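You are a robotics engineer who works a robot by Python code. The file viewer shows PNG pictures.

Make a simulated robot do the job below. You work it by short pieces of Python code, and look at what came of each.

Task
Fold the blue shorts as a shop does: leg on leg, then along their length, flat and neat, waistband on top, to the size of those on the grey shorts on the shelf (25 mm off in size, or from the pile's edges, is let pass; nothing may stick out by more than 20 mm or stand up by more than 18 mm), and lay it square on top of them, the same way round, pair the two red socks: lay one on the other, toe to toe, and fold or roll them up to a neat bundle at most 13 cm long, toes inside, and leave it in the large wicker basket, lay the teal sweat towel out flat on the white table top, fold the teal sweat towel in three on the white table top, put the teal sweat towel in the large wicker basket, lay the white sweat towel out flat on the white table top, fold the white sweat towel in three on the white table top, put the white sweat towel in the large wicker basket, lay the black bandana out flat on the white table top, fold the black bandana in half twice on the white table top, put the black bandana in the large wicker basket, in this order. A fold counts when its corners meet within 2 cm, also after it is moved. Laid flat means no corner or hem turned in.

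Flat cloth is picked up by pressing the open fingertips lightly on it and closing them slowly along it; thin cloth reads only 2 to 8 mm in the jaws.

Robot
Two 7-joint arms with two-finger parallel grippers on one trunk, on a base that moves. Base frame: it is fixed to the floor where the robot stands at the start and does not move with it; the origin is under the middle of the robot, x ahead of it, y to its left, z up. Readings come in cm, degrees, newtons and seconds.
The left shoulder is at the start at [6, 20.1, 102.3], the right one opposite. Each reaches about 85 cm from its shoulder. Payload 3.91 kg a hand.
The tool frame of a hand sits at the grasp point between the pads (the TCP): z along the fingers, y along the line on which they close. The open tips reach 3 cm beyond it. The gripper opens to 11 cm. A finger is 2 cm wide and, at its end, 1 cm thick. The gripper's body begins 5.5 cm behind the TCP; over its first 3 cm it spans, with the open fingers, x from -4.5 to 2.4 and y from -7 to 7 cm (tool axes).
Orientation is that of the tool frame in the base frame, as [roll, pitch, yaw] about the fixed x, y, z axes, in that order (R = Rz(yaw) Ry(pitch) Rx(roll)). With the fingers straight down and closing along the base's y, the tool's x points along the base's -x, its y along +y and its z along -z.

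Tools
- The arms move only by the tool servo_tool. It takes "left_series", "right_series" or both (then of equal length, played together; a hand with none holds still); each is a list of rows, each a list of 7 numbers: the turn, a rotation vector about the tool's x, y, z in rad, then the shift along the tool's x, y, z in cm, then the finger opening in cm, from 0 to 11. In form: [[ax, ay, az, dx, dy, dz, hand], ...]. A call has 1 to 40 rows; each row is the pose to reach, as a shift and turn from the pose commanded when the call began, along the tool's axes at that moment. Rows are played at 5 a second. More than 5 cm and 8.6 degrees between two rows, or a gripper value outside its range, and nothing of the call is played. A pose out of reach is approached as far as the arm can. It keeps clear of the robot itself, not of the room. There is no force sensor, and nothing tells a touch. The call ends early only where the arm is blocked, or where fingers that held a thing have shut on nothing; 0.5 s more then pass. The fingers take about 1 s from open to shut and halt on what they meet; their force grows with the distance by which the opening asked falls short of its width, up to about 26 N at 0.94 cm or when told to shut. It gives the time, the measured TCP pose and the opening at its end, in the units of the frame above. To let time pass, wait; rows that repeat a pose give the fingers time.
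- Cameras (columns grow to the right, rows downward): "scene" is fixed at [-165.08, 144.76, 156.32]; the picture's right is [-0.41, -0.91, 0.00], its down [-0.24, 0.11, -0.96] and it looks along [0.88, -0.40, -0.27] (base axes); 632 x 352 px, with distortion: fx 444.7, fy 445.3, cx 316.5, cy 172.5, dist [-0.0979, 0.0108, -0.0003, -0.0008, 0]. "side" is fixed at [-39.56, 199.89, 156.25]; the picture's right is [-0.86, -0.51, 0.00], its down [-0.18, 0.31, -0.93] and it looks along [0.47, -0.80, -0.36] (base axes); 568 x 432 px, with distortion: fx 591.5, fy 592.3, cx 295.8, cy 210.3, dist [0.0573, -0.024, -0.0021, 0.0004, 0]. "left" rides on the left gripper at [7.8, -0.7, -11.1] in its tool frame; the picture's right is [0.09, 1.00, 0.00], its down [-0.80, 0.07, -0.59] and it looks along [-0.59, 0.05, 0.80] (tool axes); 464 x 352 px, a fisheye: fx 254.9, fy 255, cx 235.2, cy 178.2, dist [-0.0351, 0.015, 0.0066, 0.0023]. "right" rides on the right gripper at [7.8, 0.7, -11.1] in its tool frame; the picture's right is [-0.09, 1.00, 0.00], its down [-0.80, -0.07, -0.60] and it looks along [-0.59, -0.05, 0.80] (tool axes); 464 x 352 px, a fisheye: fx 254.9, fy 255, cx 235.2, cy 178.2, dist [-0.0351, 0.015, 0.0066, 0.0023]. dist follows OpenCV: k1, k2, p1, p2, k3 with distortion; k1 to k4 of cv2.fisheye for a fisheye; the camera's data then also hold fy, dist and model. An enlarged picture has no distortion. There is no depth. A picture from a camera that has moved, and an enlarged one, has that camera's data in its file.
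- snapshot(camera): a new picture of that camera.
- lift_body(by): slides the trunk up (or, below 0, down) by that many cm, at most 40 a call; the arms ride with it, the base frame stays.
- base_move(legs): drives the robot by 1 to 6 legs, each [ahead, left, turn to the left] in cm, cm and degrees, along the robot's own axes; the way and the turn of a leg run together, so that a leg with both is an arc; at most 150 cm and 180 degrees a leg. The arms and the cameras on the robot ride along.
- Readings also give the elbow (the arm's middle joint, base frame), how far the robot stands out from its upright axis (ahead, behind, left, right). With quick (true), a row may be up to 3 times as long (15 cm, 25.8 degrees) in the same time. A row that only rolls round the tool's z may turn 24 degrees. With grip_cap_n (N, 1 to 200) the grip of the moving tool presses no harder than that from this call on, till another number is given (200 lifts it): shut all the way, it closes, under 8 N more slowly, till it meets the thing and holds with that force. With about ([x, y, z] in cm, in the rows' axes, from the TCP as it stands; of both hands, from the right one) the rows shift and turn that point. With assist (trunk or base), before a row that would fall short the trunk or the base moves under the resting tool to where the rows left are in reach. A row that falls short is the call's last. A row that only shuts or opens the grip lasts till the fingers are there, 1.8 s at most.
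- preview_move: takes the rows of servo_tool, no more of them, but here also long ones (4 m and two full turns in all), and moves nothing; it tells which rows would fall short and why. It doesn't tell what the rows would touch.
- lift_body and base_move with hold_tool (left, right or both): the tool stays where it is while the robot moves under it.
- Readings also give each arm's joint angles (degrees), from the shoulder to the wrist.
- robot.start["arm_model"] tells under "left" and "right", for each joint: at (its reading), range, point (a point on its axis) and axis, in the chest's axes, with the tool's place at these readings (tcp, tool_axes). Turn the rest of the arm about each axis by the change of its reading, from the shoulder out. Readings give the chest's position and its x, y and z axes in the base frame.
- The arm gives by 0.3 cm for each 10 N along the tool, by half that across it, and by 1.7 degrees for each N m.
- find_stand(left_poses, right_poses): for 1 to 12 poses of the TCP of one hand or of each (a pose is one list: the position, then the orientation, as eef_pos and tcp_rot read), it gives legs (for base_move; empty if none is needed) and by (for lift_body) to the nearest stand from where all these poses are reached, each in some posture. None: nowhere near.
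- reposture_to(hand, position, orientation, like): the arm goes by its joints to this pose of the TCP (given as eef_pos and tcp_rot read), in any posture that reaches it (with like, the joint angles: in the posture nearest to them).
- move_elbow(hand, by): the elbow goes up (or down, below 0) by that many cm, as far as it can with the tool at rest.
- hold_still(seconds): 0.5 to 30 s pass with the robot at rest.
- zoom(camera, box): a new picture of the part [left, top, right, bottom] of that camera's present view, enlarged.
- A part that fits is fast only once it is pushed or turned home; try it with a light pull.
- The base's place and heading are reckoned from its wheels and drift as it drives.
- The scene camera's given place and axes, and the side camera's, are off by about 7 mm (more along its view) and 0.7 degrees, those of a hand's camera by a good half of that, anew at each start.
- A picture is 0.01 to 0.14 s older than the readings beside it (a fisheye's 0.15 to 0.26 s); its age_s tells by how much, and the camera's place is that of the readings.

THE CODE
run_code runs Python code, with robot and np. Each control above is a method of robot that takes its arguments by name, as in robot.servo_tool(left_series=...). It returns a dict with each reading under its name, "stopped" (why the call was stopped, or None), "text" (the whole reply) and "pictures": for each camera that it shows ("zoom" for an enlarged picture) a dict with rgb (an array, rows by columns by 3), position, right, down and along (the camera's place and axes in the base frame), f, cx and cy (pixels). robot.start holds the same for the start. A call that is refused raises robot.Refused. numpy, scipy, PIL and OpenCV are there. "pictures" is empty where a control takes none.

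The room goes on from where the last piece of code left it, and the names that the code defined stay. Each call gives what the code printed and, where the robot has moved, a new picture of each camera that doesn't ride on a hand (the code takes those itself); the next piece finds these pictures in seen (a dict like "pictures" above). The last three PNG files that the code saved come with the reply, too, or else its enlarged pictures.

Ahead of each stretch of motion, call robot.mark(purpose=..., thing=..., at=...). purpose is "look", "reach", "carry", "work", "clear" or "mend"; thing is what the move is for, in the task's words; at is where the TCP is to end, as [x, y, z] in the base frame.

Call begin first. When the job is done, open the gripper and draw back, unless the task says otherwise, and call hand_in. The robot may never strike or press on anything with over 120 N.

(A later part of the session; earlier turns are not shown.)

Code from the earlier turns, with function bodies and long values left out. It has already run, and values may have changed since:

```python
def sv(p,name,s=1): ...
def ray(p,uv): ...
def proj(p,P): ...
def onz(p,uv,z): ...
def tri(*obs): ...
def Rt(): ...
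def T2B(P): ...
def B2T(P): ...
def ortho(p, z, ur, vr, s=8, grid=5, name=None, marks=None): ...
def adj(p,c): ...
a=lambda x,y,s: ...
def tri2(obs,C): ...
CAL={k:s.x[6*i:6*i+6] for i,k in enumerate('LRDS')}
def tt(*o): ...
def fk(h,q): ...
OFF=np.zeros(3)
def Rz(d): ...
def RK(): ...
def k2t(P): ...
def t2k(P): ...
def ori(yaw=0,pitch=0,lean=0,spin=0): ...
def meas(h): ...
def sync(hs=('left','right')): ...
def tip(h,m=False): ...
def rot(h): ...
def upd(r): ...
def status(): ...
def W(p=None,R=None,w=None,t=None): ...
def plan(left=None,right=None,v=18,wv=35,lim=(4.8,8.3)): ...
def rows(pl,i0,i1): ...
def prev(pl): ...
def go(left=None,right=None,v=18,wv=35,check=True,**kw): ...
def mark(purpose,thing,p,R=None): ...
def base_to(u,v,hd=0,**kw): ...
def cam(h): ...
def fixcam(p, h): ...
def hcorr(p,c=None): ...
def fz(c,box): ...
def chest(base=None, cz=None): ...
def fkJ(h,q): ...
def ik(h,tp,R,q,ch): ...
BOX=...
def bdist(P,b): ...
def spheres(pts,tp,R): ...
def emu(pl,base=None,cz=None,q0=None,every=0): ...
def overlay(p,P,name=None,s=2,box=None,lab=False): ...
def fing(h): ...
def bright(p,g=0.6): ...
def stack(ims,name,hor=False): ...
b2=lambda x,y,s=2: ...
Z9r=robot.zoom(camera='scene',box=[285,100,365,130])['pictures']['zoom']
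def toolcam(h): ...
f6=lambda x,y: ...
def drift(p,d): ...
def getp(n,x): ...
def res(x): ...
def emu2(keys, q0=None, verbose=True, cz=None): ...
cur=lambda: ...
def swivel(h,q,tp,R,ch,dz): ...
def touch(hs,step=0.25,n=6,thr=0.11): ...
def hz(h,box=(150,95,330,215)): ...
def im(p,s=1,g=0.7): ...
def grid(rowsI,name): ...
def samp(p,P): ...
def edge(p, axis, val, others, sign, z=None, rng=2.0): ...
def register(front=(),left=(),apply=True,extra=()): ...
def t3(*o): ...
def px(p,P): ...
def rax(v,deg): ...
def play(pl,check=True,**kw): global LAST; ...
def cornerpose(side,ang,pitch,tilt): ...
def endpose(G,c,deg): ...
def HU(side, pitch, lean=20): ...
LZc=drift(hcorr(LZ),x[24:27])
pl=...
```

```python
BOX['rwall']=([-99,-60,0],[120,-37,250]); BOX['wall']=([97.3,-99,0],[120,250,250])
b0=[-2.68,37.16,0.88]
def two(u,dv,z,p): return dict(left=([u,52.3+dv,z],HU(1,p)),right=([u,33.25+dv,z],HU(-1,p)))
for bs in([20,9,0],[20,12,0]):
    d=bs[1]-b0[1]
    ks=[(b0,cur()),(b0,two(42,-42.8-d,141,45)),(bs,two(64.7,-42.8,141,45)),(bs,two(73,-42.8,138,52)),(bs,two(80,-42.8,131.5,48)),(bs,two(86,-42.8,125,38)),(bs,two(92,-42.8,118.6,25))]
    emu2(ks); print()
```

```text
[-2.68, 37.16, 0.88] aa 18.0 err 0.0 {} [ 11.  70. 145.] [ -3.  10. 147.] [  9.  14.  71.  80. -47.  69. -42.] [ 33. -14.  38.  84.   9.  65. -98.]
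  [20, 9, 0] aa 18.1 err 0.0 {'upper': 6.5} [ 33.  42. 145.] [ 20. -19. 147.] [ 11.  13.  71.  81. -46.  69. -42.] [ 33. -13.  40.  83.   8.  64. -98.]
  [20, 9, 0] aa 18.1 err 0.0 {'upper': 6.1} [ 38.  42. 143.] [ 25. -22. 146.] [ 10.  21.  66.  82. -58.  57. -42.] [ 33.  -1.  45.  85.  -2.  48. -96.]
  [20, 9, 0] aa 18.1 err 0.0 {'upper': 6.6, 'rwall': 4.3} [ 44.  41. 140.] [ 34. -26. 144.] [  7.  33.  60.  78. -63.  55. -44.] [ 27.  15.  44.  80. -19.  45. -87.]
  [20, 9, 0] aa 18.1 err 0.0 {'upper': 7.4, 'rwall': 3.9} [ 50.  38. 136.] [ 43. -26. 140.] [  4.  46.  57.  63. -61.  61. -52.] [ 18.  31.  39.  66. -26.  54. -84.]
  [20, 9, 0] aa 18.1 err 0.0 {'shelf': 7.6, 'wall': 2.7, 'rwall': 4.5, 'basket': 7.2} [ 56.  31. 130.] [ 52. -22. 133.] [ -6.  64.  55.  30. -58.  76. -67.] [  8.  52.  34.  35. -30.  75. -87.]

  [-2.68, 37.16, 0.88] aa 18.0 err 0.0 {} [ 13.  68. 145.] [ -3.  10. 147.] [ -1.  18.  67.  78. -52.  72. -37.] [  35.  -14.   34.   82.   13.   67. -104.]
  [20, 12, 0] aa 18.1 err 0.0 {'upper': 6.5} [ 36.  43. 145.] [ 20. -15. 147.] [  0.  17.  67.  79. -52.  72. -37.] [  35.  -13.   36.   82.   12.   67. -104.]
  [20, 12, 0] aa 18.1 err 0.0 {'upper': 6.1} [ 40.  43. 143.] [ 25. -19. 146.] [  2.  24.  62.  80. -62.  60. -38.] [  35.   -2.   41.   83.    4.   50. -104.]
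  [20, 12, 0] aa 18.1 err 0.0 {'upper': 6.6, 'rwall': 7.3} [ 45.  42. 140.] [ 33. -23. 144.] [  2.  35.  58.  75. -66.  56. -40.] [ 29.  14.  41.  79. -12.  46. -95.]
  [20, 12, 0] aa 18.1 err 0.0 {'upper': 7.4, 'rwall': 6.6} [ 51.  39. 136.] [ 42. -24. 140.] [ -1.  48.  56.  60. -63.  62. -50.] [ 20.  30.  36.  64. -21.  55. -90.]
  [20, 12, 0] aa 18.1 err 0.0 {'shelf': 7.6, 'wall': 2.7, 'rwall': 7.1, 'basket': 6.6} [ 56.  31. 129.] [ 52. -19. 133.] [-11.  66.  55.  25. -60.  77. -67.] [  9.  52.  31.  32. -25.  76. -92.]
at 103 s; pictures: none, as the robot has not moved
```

```python
k=two(39.5,-42.8-(11-b0[1]),141.5,45)
pl=plan(left=[W(*k['left'])],right=[W(*k['right'])],v=16)
emu(pl); play(pl)
r=base_to(20,11,0); status()
L10=cam('left'); R10=cam('right')
stack([im(L10,1.5),im(R10,1.5)],'o1.png',hor=True)
stack([ortho(bright(L10),116.2,(60,100),(-30,30),s=11,grid=2),ortho(bright(R10),116.2,(60,100),(-30,30),s=11,grid=2)],'o2.png',hor=True)
```

```text
left rows 11 q [  6.  13.  73.  81. -49.  72. -37.] elbow [ 11.  69. 145.] wrist [ 24.  44. 157.] err 0.02 {}
right rows 11 q [  31.  -18.   31.   85.   13.   68. -103.] elbow [ -5.  11. 146.] wrist [ 24.   9. 157.] err 0.02 {}
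arm-arm 18.0
t 110.4 base [19.53 11.43] 0.18 chest z 114.37
  left tip [ 61.96   9.4  141.57] dev [0. 0. 0.] 0.0 w 1.38 elbow [ 33.41  43.35 145.1 ] q [4.6, 13.3, 71.9, 80.9, -48.8, 72.5, -36.9]
  right tip [ 61.63  -9.73 141.57] dev [0. 0. 0.] 0.0 w 0.82 elbow [ 16.77 -15.43 146.3 ] q [28.0, -17.6, 29.2, 84.3, 11.8, 68.8, -101.9]
at 111 s; pictures: scene, side, o1.png, o2.png
```

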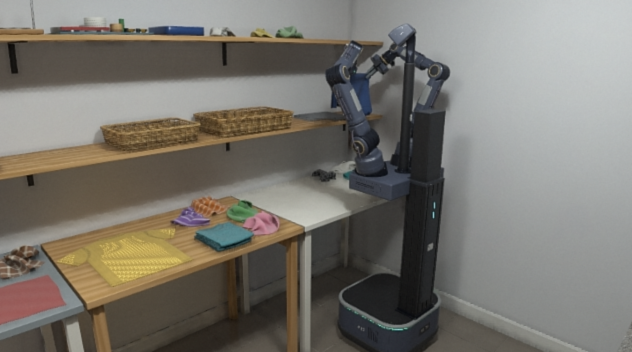

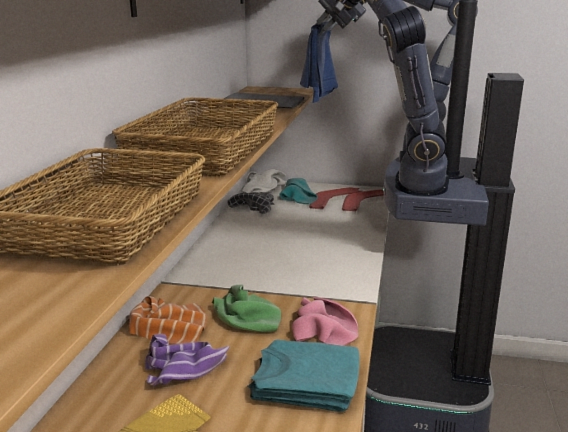

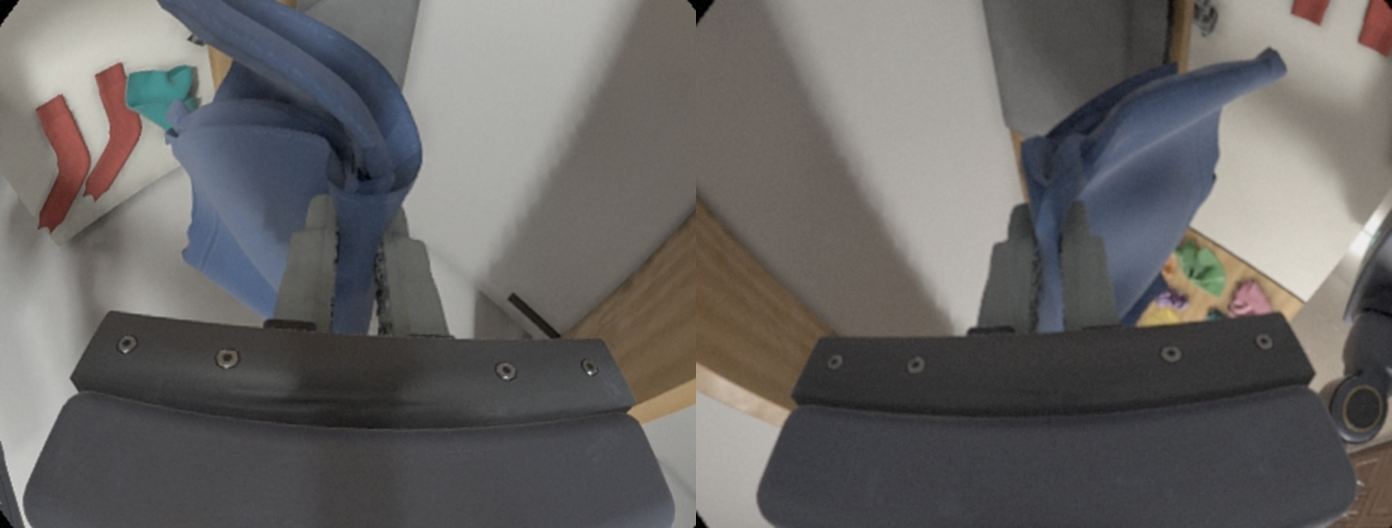

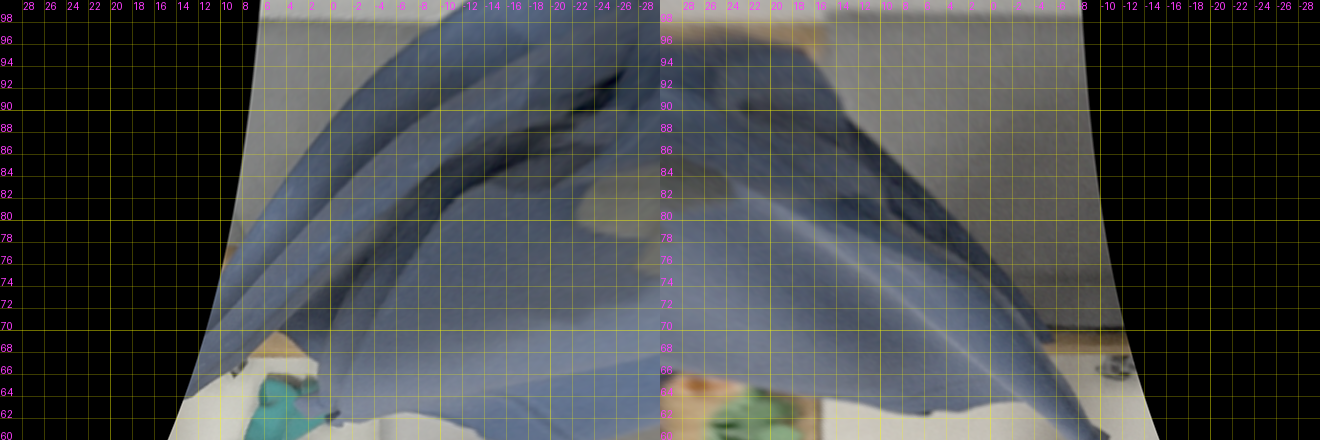

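```python
print('L socks',B2T(onz(L10,[b2(36,108,1.5),b2(62,95,1.5)],76.5)))
print('R socks',B2T(onz(R10,[b2(1388-696,56,1.5),b2(1358-696,47,1.5)],76.5)))
print('R left edge',edge(R10,1,61,[40,45,50,55,60],-1,rng=3).T)
print('R front edge',edge(R10,0,36,[50,55,58],1,rng=3).T)
print('L front edge',edge(L10,0,36,[-15,-20,-25,-30],1,rng=3).T)
print('shelf edge R',edge(R10,0,67.3,[-8,-7],-1,z=115.7).T,'L',edge(L10,0,67.3,[3,4,5],-1,z=115.7).T,'ref',edge(LZc,0,67.3,[-8,-4,0,3],-1,z=115.7).T)
print('grey BL', t3((R10,b2(1005-696,127,1.5)),(adj(Z9r,CAL['S']),b2(117,285,1.6))), B2T(onz(R10,b2(1005-696,127,1.5),117.16)))
Zs=fz('side',[280,0,400,110]); Zc=fz('scene',[320,45,410,125])
stack([overlay(Zs,np.r_[fing('left'),fing('right')],s=1.3),overlay(Zc,np.r_[fing('left'),fing('right')],s=1.3)],'o1.png',hor=True)
```

```text
L socks [[48.03 -5.57 76.5 ]
 [53.37 -6.   76.5 ]]
R socks [[48.02 -5.62 76.5 ]
 [53.3  -4.61 76.5 ]]
R left edge [[40.   45.   50.   55.   60.  ]
 [61.15 61.15 61.2  61.2  61.4 ]
 [ 4.39  4.32  4.13  4.13  3.78]]
R front edge [[50.   55.   58.  ]
 [35.7  35.7  35.6 ]
 [ 4.37  4.81  4.55]]
L front edge [[-20.   -25.   -30.  ]
 [ 36.15  35.9   34.3 ]
 [  0.55   1.41   0.12]]
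shelf edge R [[-8.   -7.  ]
 [68.   68.  ]
 [ 3.23  2.58]] L [[ 3.    4.    5.  ]
 [67.7  67.7  67.7 ]
 [ 7.3   8.18  8.89]] ref [[-8.   -4.    0.    3.  ]
 [69.1  69.1  66.95 66.65]
 [ 2.04  1.94  5.56  5.66]]
grey BL (array([ 96.81,  13.37, 117.43]), [0.35, 0.35]) [[ 97.77  14.13 117.16]]
at 113 s; pictures: o1.png
```

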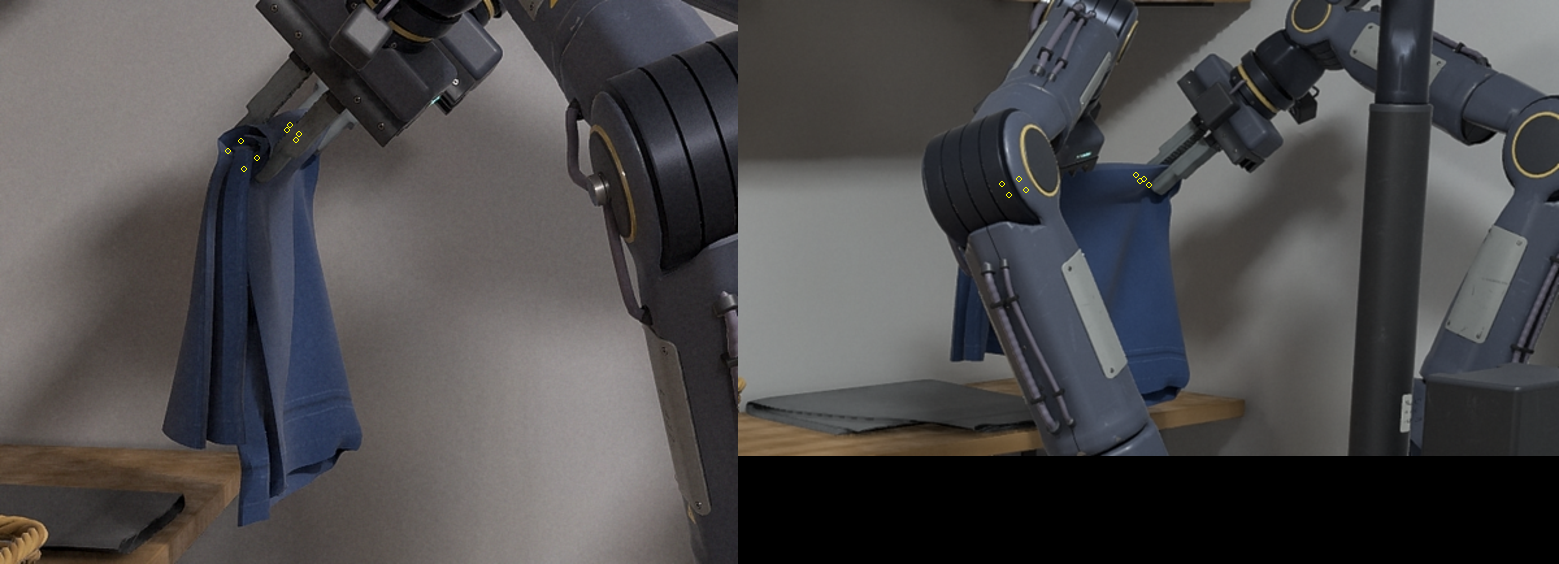

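```python
OFF[:2]+=[-0.8,-0.5]
def path2(lst,vl=9.5,vr=-9.55,w=None):
    return dict(left=[W([u+.2,vl,z],HU(1,p),w) for u,z,p in lst],right=[W([u-.2,vr,z],HU(-1,p),w) for u,z,p in lst])
pl=plan(**path2([(67,141,47),(73,137.5,47),(80,131.3,42),(86,125.2,33),(89.5,121.5,28)]),v=10)
emu(pl); play(pl); status()
L10=cam('left'); R10=cam('right')
stack([im(L10,1.5),im(R10,1.5)],'o1.png',hor=True)
Zs=fz('side',[215,50,335,125]); Zc=fz('scene',[285,85,385,135])
sv(Zs,'o2.png',1.6); sv(Zc,'o3.png',1.6)
```

```text
left rows 21 q [ -7.  61.  56.  35. -61.  75. -63.] elbow [ 54.  33. 131.] wrist [ 79.  18. 141.] err 0.05 {'shelf': 10.0, 'upper': 4.5, 'wall': 5.6, 'basket': 8.2}
right rows 21 q [ 11.  45.  33.  42. -26.  71. -89.] elbow [ 49. -22. 135.] wrist [ 79. -18. 141.] err 0.05 {'shelf': 10.0, 'upper': 4.7, 'wall': 6.0, 'rwall': 6.1}
arm-arm 18.1
t 118.4 base [18.72 10.92] 0.18 chest z 114.34
  left tip [ 89.71   9.45 121.55] dev [ 0.01 -0.05  0.05] 0.25 w 1.34 elbow [ 53.92  33.57 131.4 ] q [-6.9, 60.0, 56.1, 36.0, -60.1, 74.2, -62.7]
  right tip [ 89.32  -9.51 121.55] dev [0.02 0.04 0.05] 0.03 w 0.8 elbow [ 48.06 -21.42 135.9 ] q [9.9, 43.9, 30.1, 42.9, -23.1, 70.6, -89.3]
at 118 s; pictures: scene, side, o1.png, o2.png, o3.png
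```

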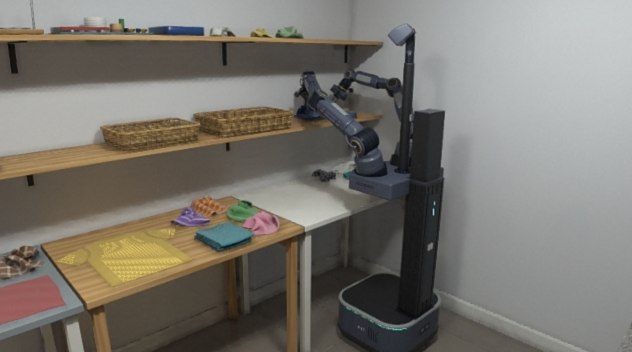

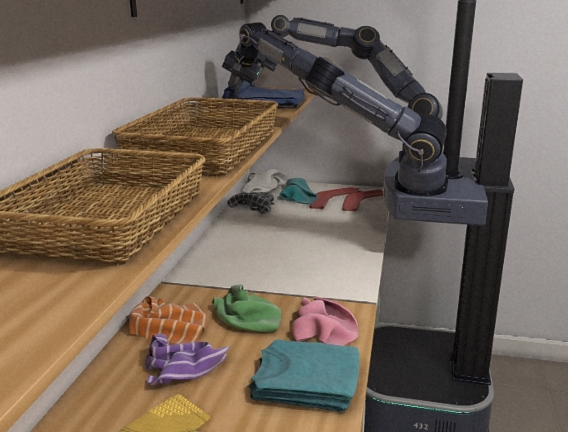

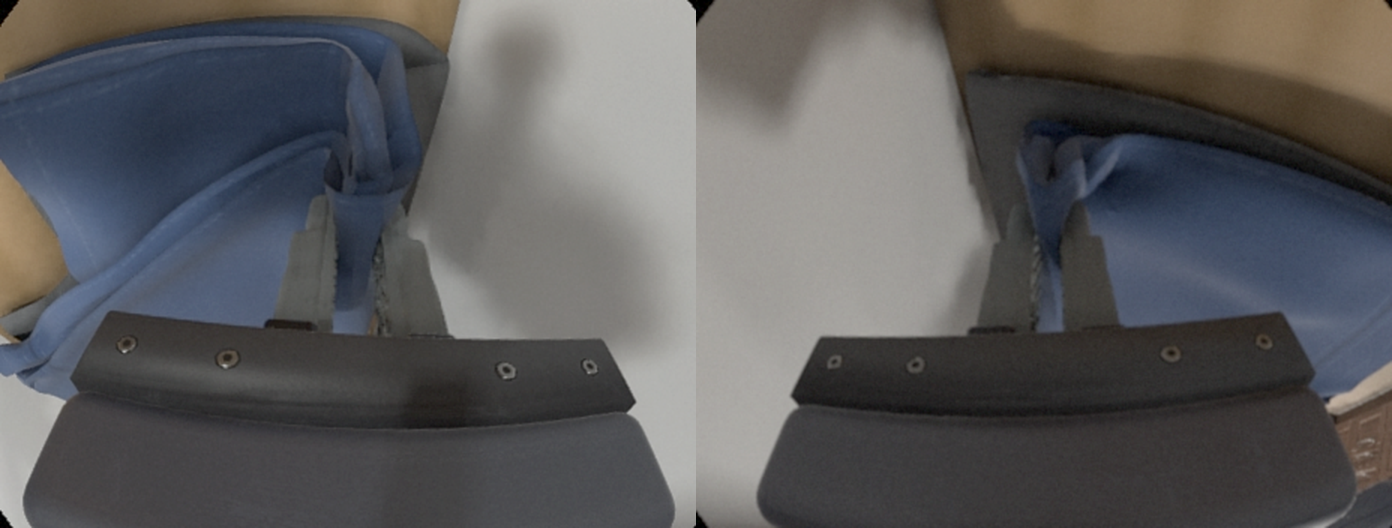

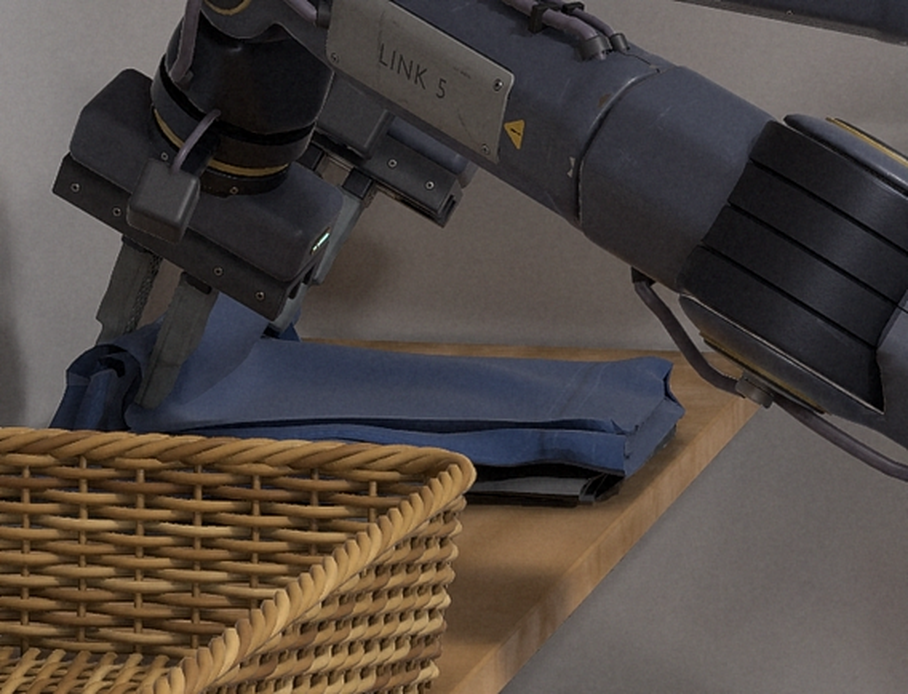

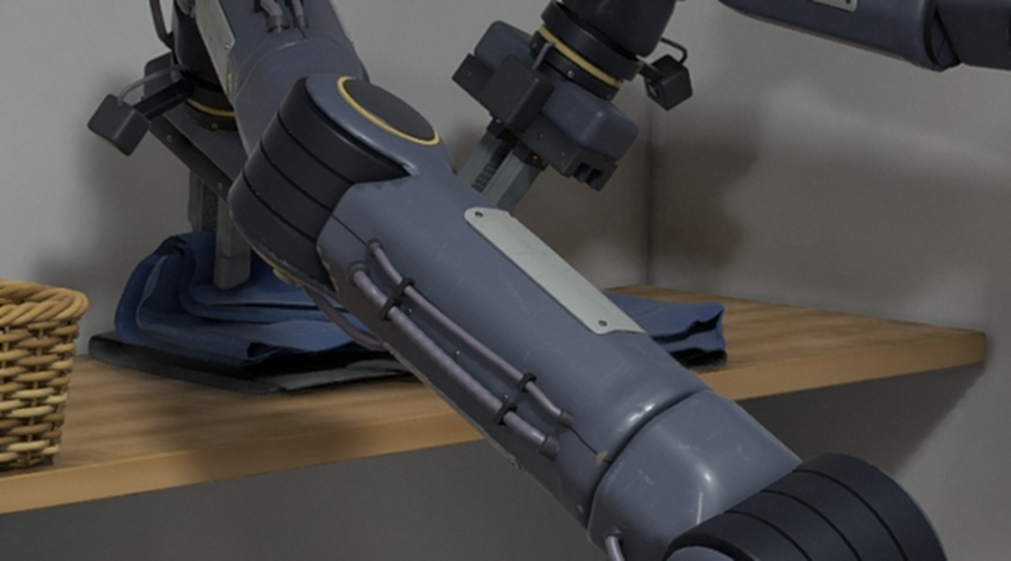

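```python
stack([ortho(bright(L10),117.3,(64,100),(-18,24),s=16,grid=2),ortho(bright(R10),117.3,(64,100),(-18,24),s=16,grid=2)],'o1.png',hor=True)
print('waist R top',t3((Zs,b2(672,364,1.6)),(Zc,b2(722,305,1.6))))
print('waist L low',B2T(onz(Zs,[b2(624,477,1.6)],117.3)), 'grey',B2T(onz(Zs,[b2(596,500,1.6),b2(620,492,1.6)],116)))
print('hem corner',B2T(onz(Zc,[b2(243,367,1.6)],116.8)),B2T(onz(Zc,[b2(275,391,1.6)],116.0)))
```

```text
waist R top (array([ 69.59, -13.28, 119.25]), [0.16, 0.16])
waist L low [[ 68.37   5.61 117.3 ]] grey [[ 69.85   4.54 116.  ]
 [ 69.14   2.56 116.  ]]
hem corner [[ 83.18  13.58 116.8 ]] [[ 79.11  14.89 116.  ]]
at 118 s; pictures: o1.png
```

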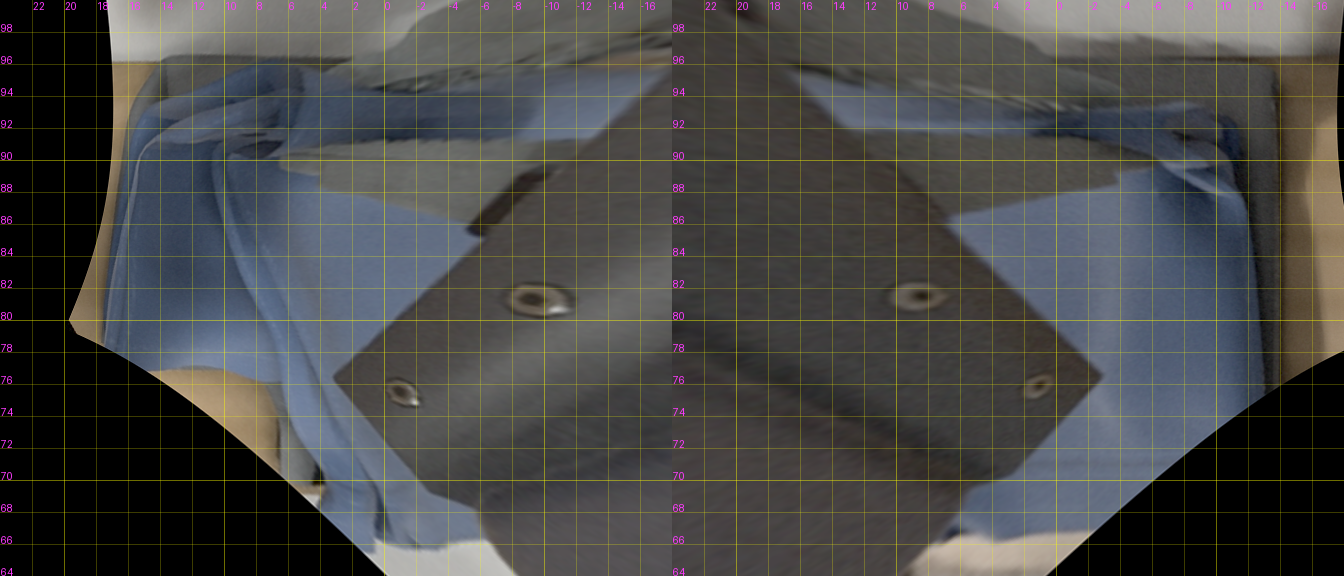

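```python
k1=path2([(91.9,119.0,27)]); k2=path2([(93.1,119.6,28)],w=3.8)
pl=plan(left=k1['left']+[W(t=0.2)]+[dict(k2['left'][0],t=0.8),W(t=0.2)],right=k1['right']+[W(t=0.2)]+[dict(k2['right'][0],t=0.8),W(t=0.2)],v=5)
emu(pl); play(pl); status()
L10=cam('left'); R10=cam('right')
stack([im(L10,1.5),im(R10,1.5)],'o1.png',hor=True)
```

```text
left rows 12 q [-13.  68.  55.  17. -61.  77. -73.] elbow [ 56.  29. 129.] wrist [ 83.  18. 139.] err 0.05 {'shelf': 7.7, 'upper': 12.4, 'wall': 2.0, 'basket': 7.5}
right rows 12 q [  6.  53.  29.  28. -25.  75. -92.] elbow [ 52. -19. 132.] wrist [ 83. -18. 139.] err 0.03 {'shelf': 7.7, 'upper': 12.4, 'wall': 2.4, 'rwall': 9.1}
arm-arm 18.1
t 120.9 base [18.74 10.93] 0.18 chest z 114.34
  left tip [ 93.35   9.51 119.95] dev [0.05 0.01 0.35] 0.26 w 3.68 elbow [ 55.32  28.15 128.6 ] q [-14.1, 68.5, 54.3, 15.1, -60.3, 77.6, -73.2]
  right tip [ 92.9   -9.64 119.91] dev [ 0.   -0.09  0.31] 0.24 w 3.78 elbow [ 51.97 -18.92 132.3 ] q [6.3, 53.4, 28.9, 27.3, -24.2, 75.6, -92.8]
at 121 s; pictures: scene, side, o1.png
```

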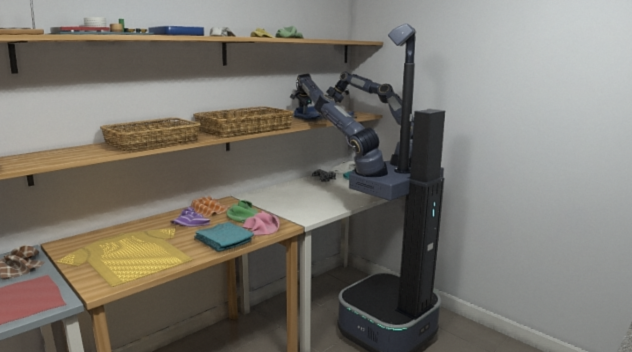

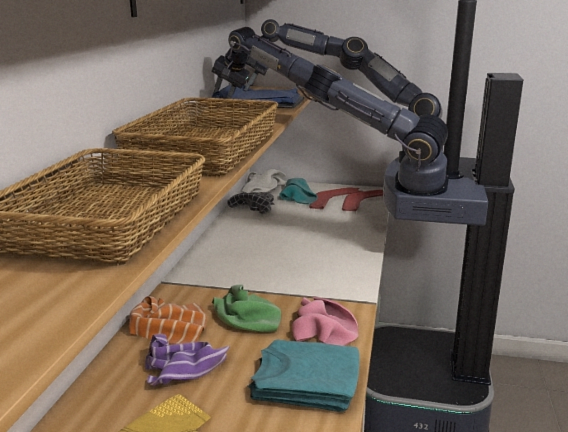

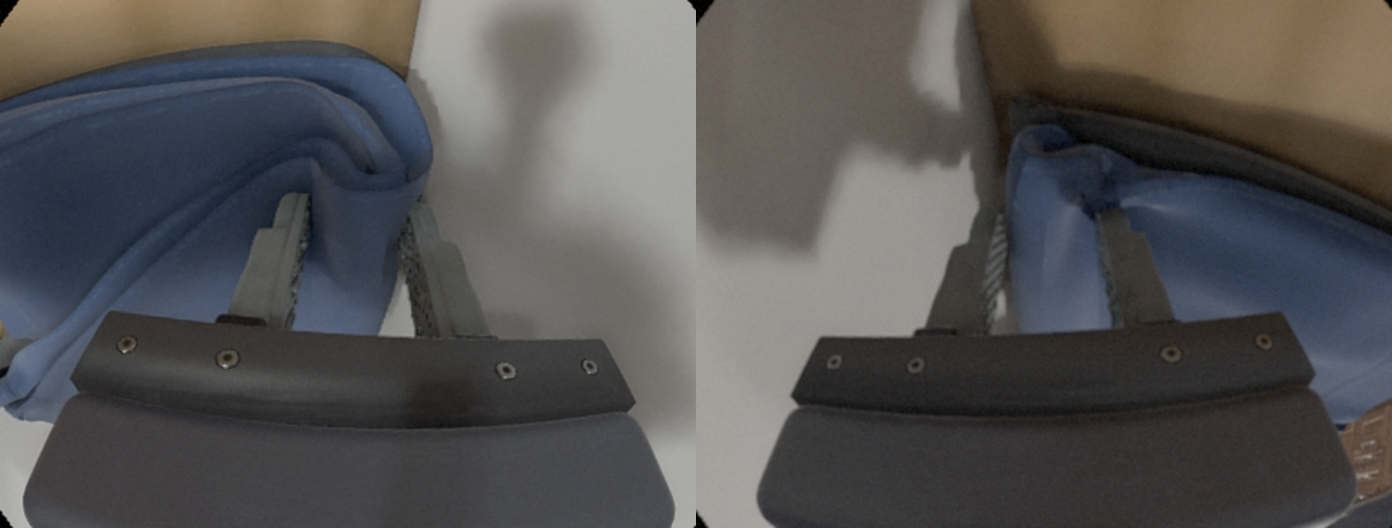

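```python
mark('clear','blue shorts',[82,9.5,130],HU(1,30))
k1=path2([(93.0,122,28),(91.5,125.5,28),(83,130,30)],w=4.2)
pl=plan(**k1,v=9)
emu(pl); play(pl); status()
L11=cam('left'); R11=cam('right')
stack([im(L11,1.5),im(R11,1.5)],'o1.png',hor=True)
Zs=fz('side',[215,65,325,120]); Zc=fz('scene',[285,95,375,130])
sv(Zs,'o2.png',1.6); sv(Zc,'o3.png',1.6)
```

```text
left rows 11 q [ -7.  48.  57.  45. -57.  78. -56.] elbow [ 50.  36. 136.] wrist [ 72.  18. 149.] err 4.51 {'shelf': 8.7, 'upper': 3.9, 'wall': 2.0, 'basket': 9.6}
right rows 11 q [ 10.  31.  32.  51. -20.  74. -86.] elbow [ 42. -22. 141.] wrist [ 72. -18. 149.] err 0.03 {'shelf': 8.7, 'upper': 3.9, 'wall': 2.4, 'rwall': 8.1}
arm-arm 18.1
PREVIEW: left hand would fall short: row 3, 4 (row 3: joint 4 at its end (1 is at the shoulder); short by 1.0 cm and 0.0 degrees; another posture of the arm reaches the last pose; with assist the robot looks for a place from which the rows are in reach)
Traceback (most recent call last):
  File "code55", line 5, in <module>
    emu(pl); play(pl); status()
             ~~~~^^^^
  File "code35", line 13, in play
    if 'every row is in reach' not in t: print('PREVIEW:',t); raise RuntimeError('preview')
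                                                              ^^^^^^^^^^^^^^^^^^^^^^^^^^^^^
RuntimeError: preview
at 121 s; pictures: scene, side
```

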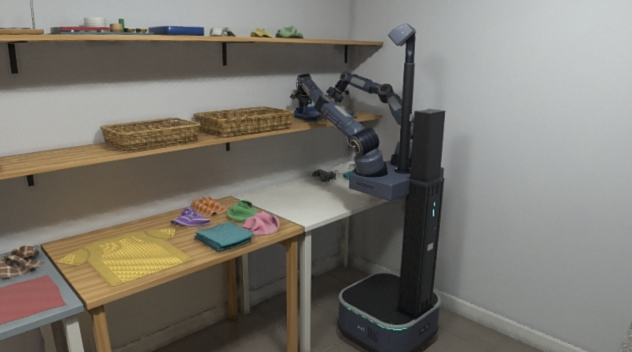

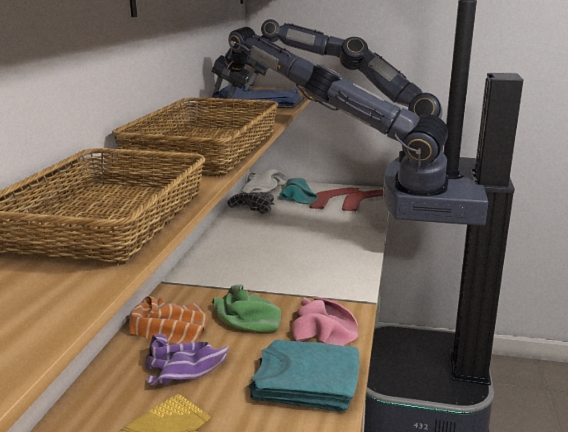

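```python
k1=path2([(93.0,122,36),(91.5,125.5,40),(82,130,35)],w=4.2)
pl=plan(**k1,v=9,wv=20)
emu(pl); play(pl); status()
L11=cam('left'); R11=cam('right')
stack([im(L11,1.5),im(R11,1.5)],'o1.png',hor=True)
Zs=fz('side',[215,65,325,120]); Zc=fz('scene',[285,95,375,130])
sv(Zs,'o2.png',1.6); sv(Zc,'o3.png',1.6)
```

```text
left rows 12 q [ -3.  44.  57.  56. -58.  71. -52.] elbow [ 48.  38. 138.] wrist [ 70.  18. 148.] err 0.04 {'shelf': 8.3, 'upper': 4.9, 'wall': 2.3, 'basket': 7.8}
right rows 12 q [ 15.  25.  33.  61. -19.  65. -87.] elbow [ 39. -23. 142.] wrist [ 69. -18. 148.] err 0.05 {'shelf': 8.3, 'upper': 4.9, 'wall': 2.7, 'rwall': 7.1}
arm-arm 18.1
t 123.9 base [18.72 10.92] 0.18 chest z 114.3
  left tip [ 82.18   9.48 130.03] dev [-0.02 -0.02  0.03] 0.18 w 4.22 elbow [ 48.15  38.16 137.7 ] q [-3.3, 43.7, 56.9, 56.1, -58.0, 70.7, -51.9]
  right tip [ 81.8   -9.57 130.04] dev [ 0.   -0.02  0.04] 0.35 w 4.21 elbow [ 38.88 -23.45 141.7 ] q [15.6, 25.3, 34.8, 60.9, -19.8, 65.2, -86.5]
at 124 s; pictures: scene, side, o1.png, o2.png, o3.png
```

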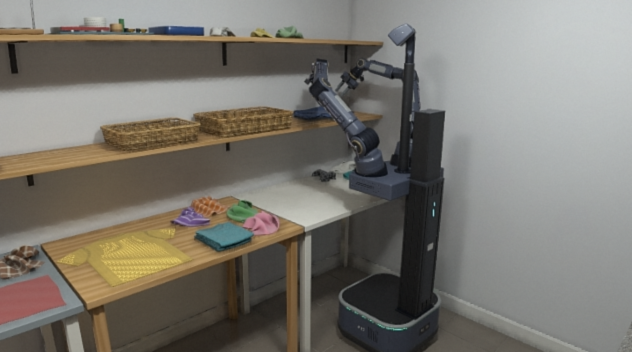

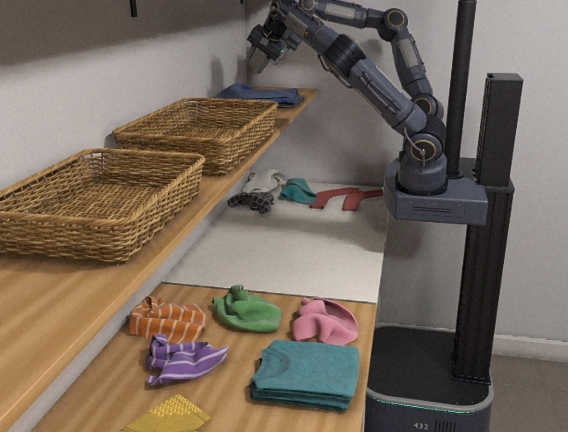

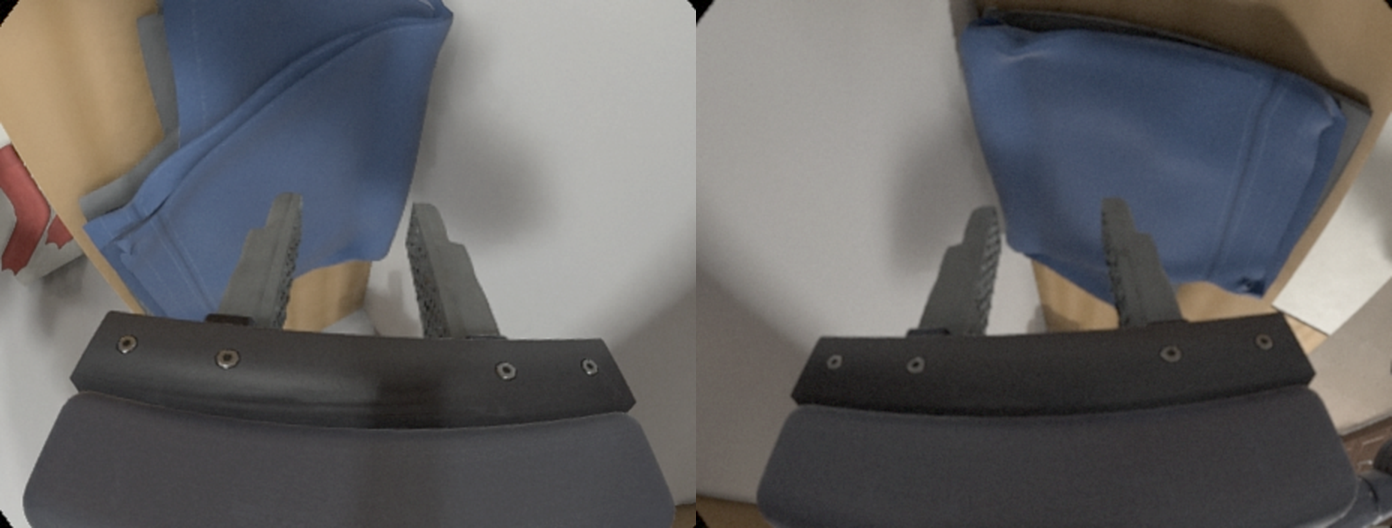

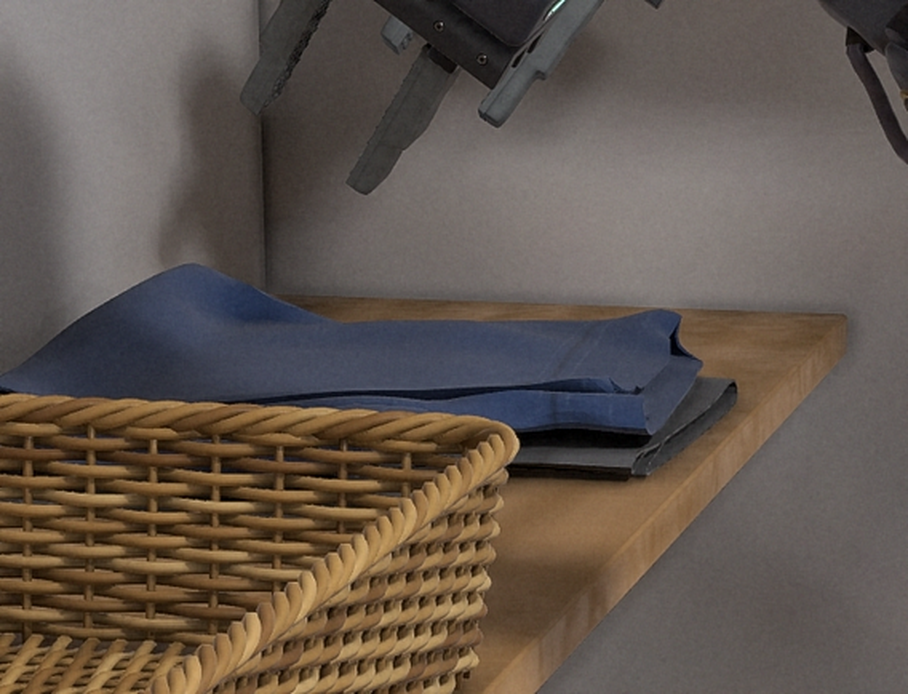

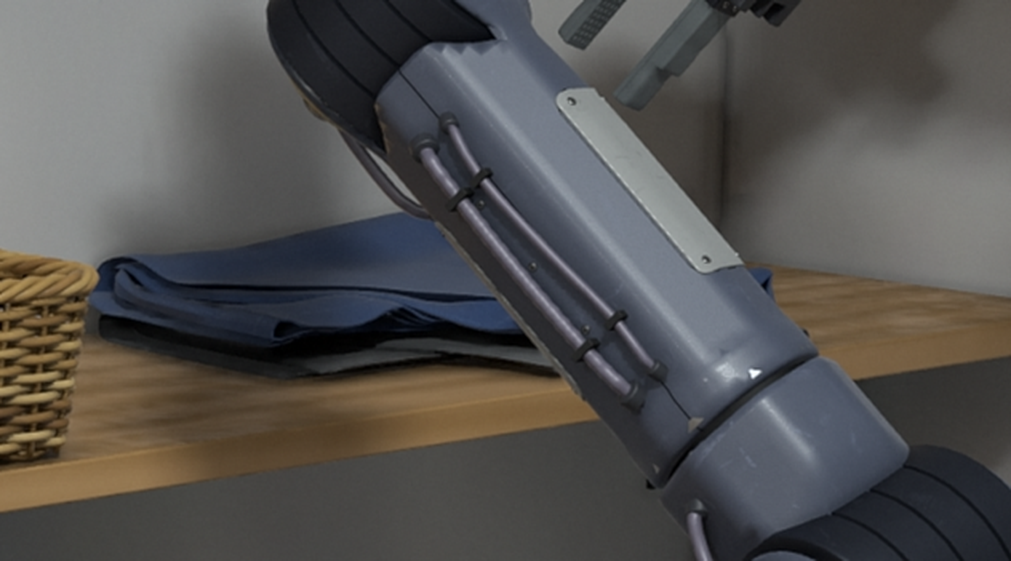

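```python
LZ2=fixcam(robot.zoom(camera='left',box=[40,0,320,225])['pictures']['zoom'],'left'); RZ2=fixcam(robot.zoom(camera='right',box=[160,0,464,225])['pictures']['zoom'],'right')
im(LZ2,2).save('l.png'); im(RZ2,2).save('r.png')
stack([ortho(bright(L11),119.3,(64,100),(-18,24),s=16,grid=2),ortho(bright(R11),119.3,(64,100),(-18,24),s=16,grid=2)],'o1.png',hor=True)
print('BR peak',t3((Zs,b2(188,263,1.6)),(L11,b2(380,260,1.5))))
print('waist R top',t3((Zs,b2(680,314,1.6)),(R11,b2(1332-696,117,1.5))))
print('waist R low',t3((Zs,b2(703,360,1.6)),(R11,b2(1341-696,110,1.5))))
print('waist L',t3((Zs,b2(646,394,1.6)),(L11,b2(83,225,1.5))))
print('waist L top pair',t3((Zs,b2(610,377,1.6)),(L11,b2(117,240,1.5))))
print('BL',t3((Zc,b2(112,259,1.6)),(L11,b2(447,20,1.5))))
print('grey WR',t3((Zs,b2(735,381,1.6)),(R11,b2(1370-696,112,1.5))))
```

```text
BR peak (array([ 94.69, -14.76, 120.6 ]), [0.34, 0.34])
waist R top (array([ 71.85, -13.29, 119.5 ]), [0.14, 0.14])
waist R low (array([ 70.97, -13.07, 117.52]), [0.06, 0.06])
waist L (array([ 69.81,   5.85, 119.47]), [0.05, 0.05])
waist L top pair (array([ 71.52,   3.87, 119.85]), [0.16, 0.16])
BL (array([ 96.  ,  13.16, 120.08]), [0.1, 0.1])
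grey WR (array([ 69.38, -13.39, 116.62]), [0.13, 0.13])
at 124 s; pictures: l.png, r.png, o1.png
```

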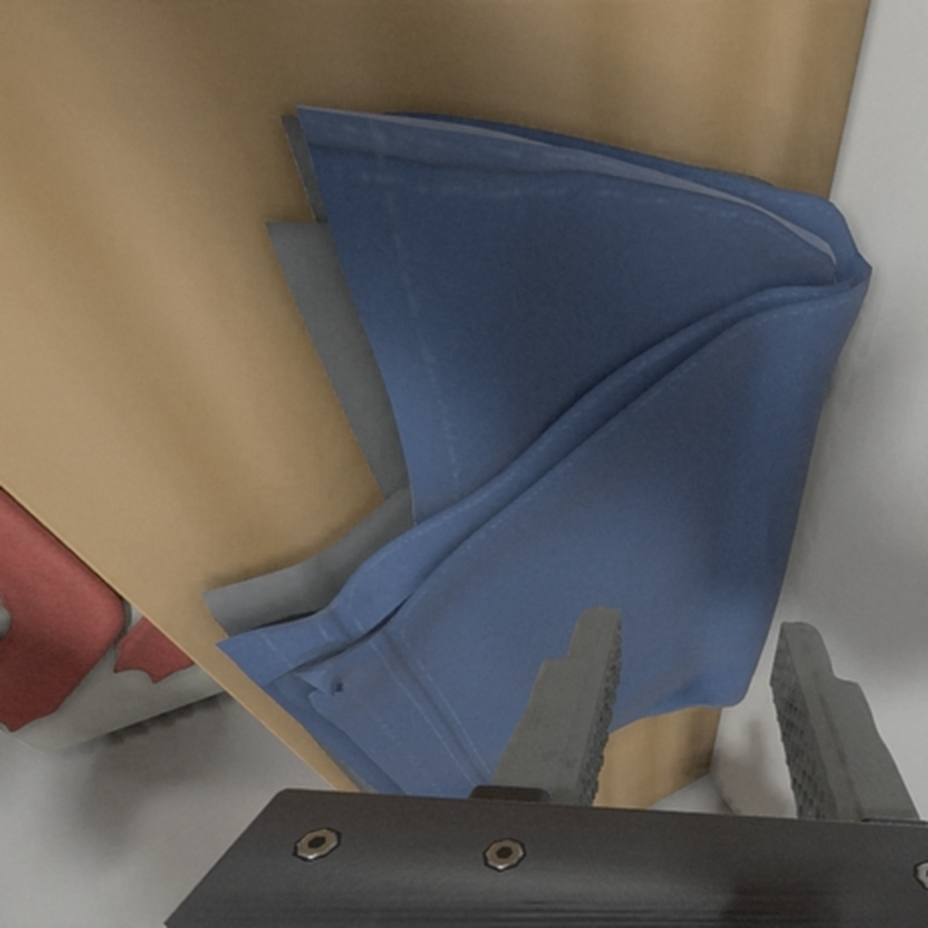

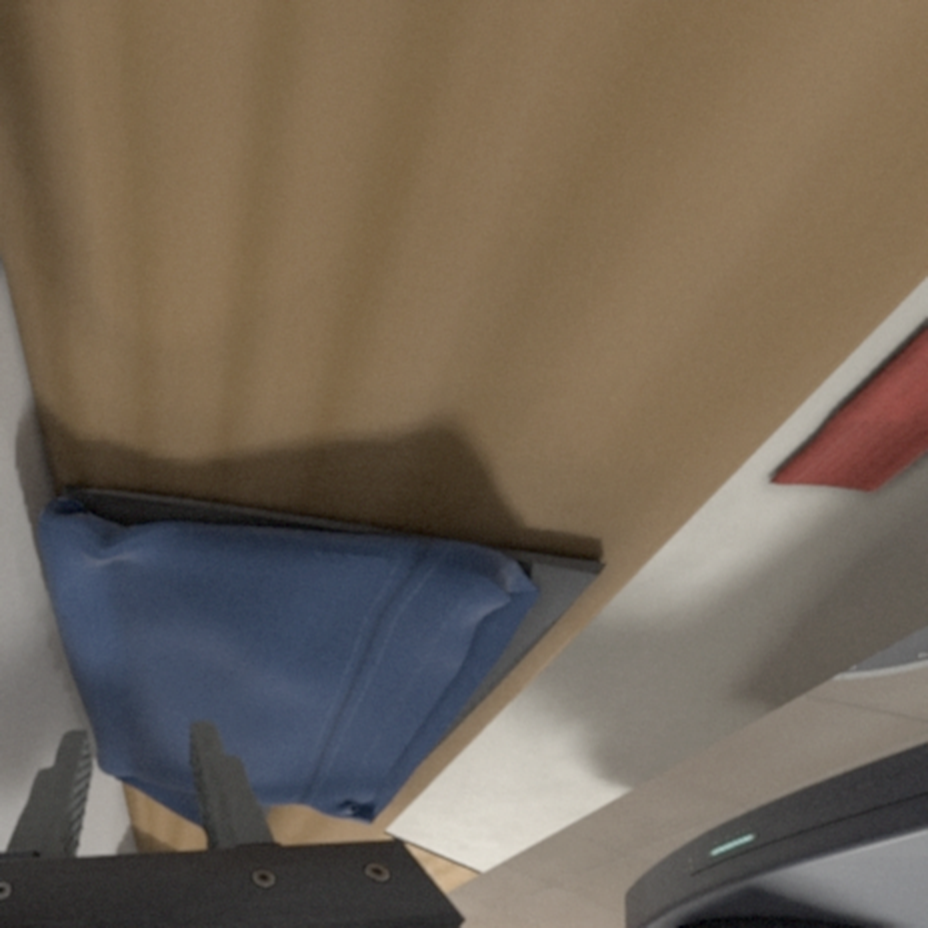

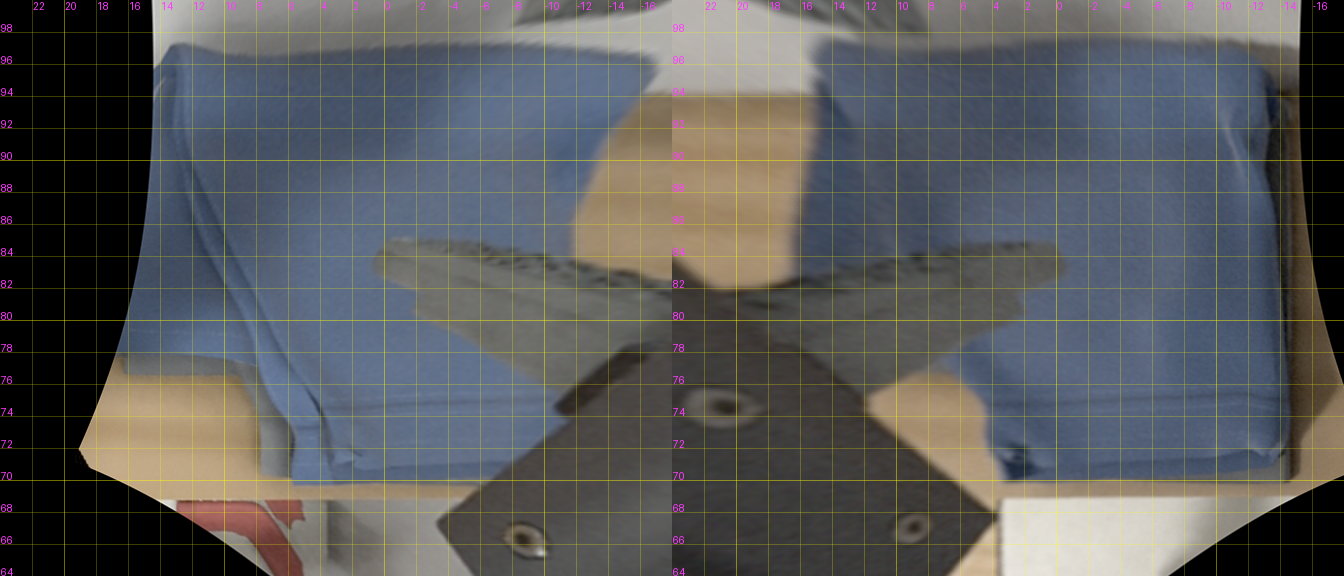

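```python
mark('work','blue shorts',[93.5,-10.5,119.2],HU(-1,32,15))
pl=plan(right=[W([91.5,-10.5,125],HU(-1,33,15),0)],v=12)
emu(pl); play(pl); status()
RZ2=fixcam(robot.zoom(camera='right',box=[130,0,400,225])['pictures']['zoom'],'right'); im(RZ2,2).save('r.png')
for v_ in(-13,-11,-9,-6,-3):
    d=B2T(ray(Zs,b2(188,263,1.6)))[0]; o=B2T(Zs['position']); print(o+d*(v_-o[1])/d[1])
for uv in[(112,259),(200,252),(300,234),(400,213)]:
    d=B2T(ray(Zc,b2(*uv,1.6)))[0]; o=B2T(Zc['position']); print(o+d*(96-o[0])/d[0])
```

```text
right rows 7 q [  6.  46.  29.  35. -29.  72. -89.] elbow [ 49. -20. 136.] wrist [ 79. -17. 144.] err 0.03 {'shelf': 12.9, 'upper': 5.2, 'wall': 5.0, 'rwall': 7.0}
t 125.8 base [18.72 10.92] 0.18 chest z 114.3
  left tip [ 82.19   9.49 130.03] dev [-0.01 -0.01  0.03] 0.18 w 4.22 elbow [ 48.15  38.16 137.8 ] q [-3.3, 43.7, 57.0, 56.2, -58.0, 70.7, -51.8]
  right tip [ 91.51 -10.47 125.05] dev [0.01 0.03 0.05] 0.23 w 0.0 elbow [ 48.97 -19.52 135.8 ] q [5.4, 45.5, 28.6, 34.5, -28.6, 72.2, -88.9]
[ 94.47 -13.   121.07]
[ 93.88 -11.   121.4 ]
[ 93.29  -9.   121.73]
[ 92.41  -6.   122.23]
[ 91.53  -3.   122.72]
[ 96.    13.28 120.14]
[ 96.     6.8  119.96]
[ 96.    -0.83 120.31]
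[ 96.    -8.74 120.85]
at 126 s; pictures: scene, side, r.png
```

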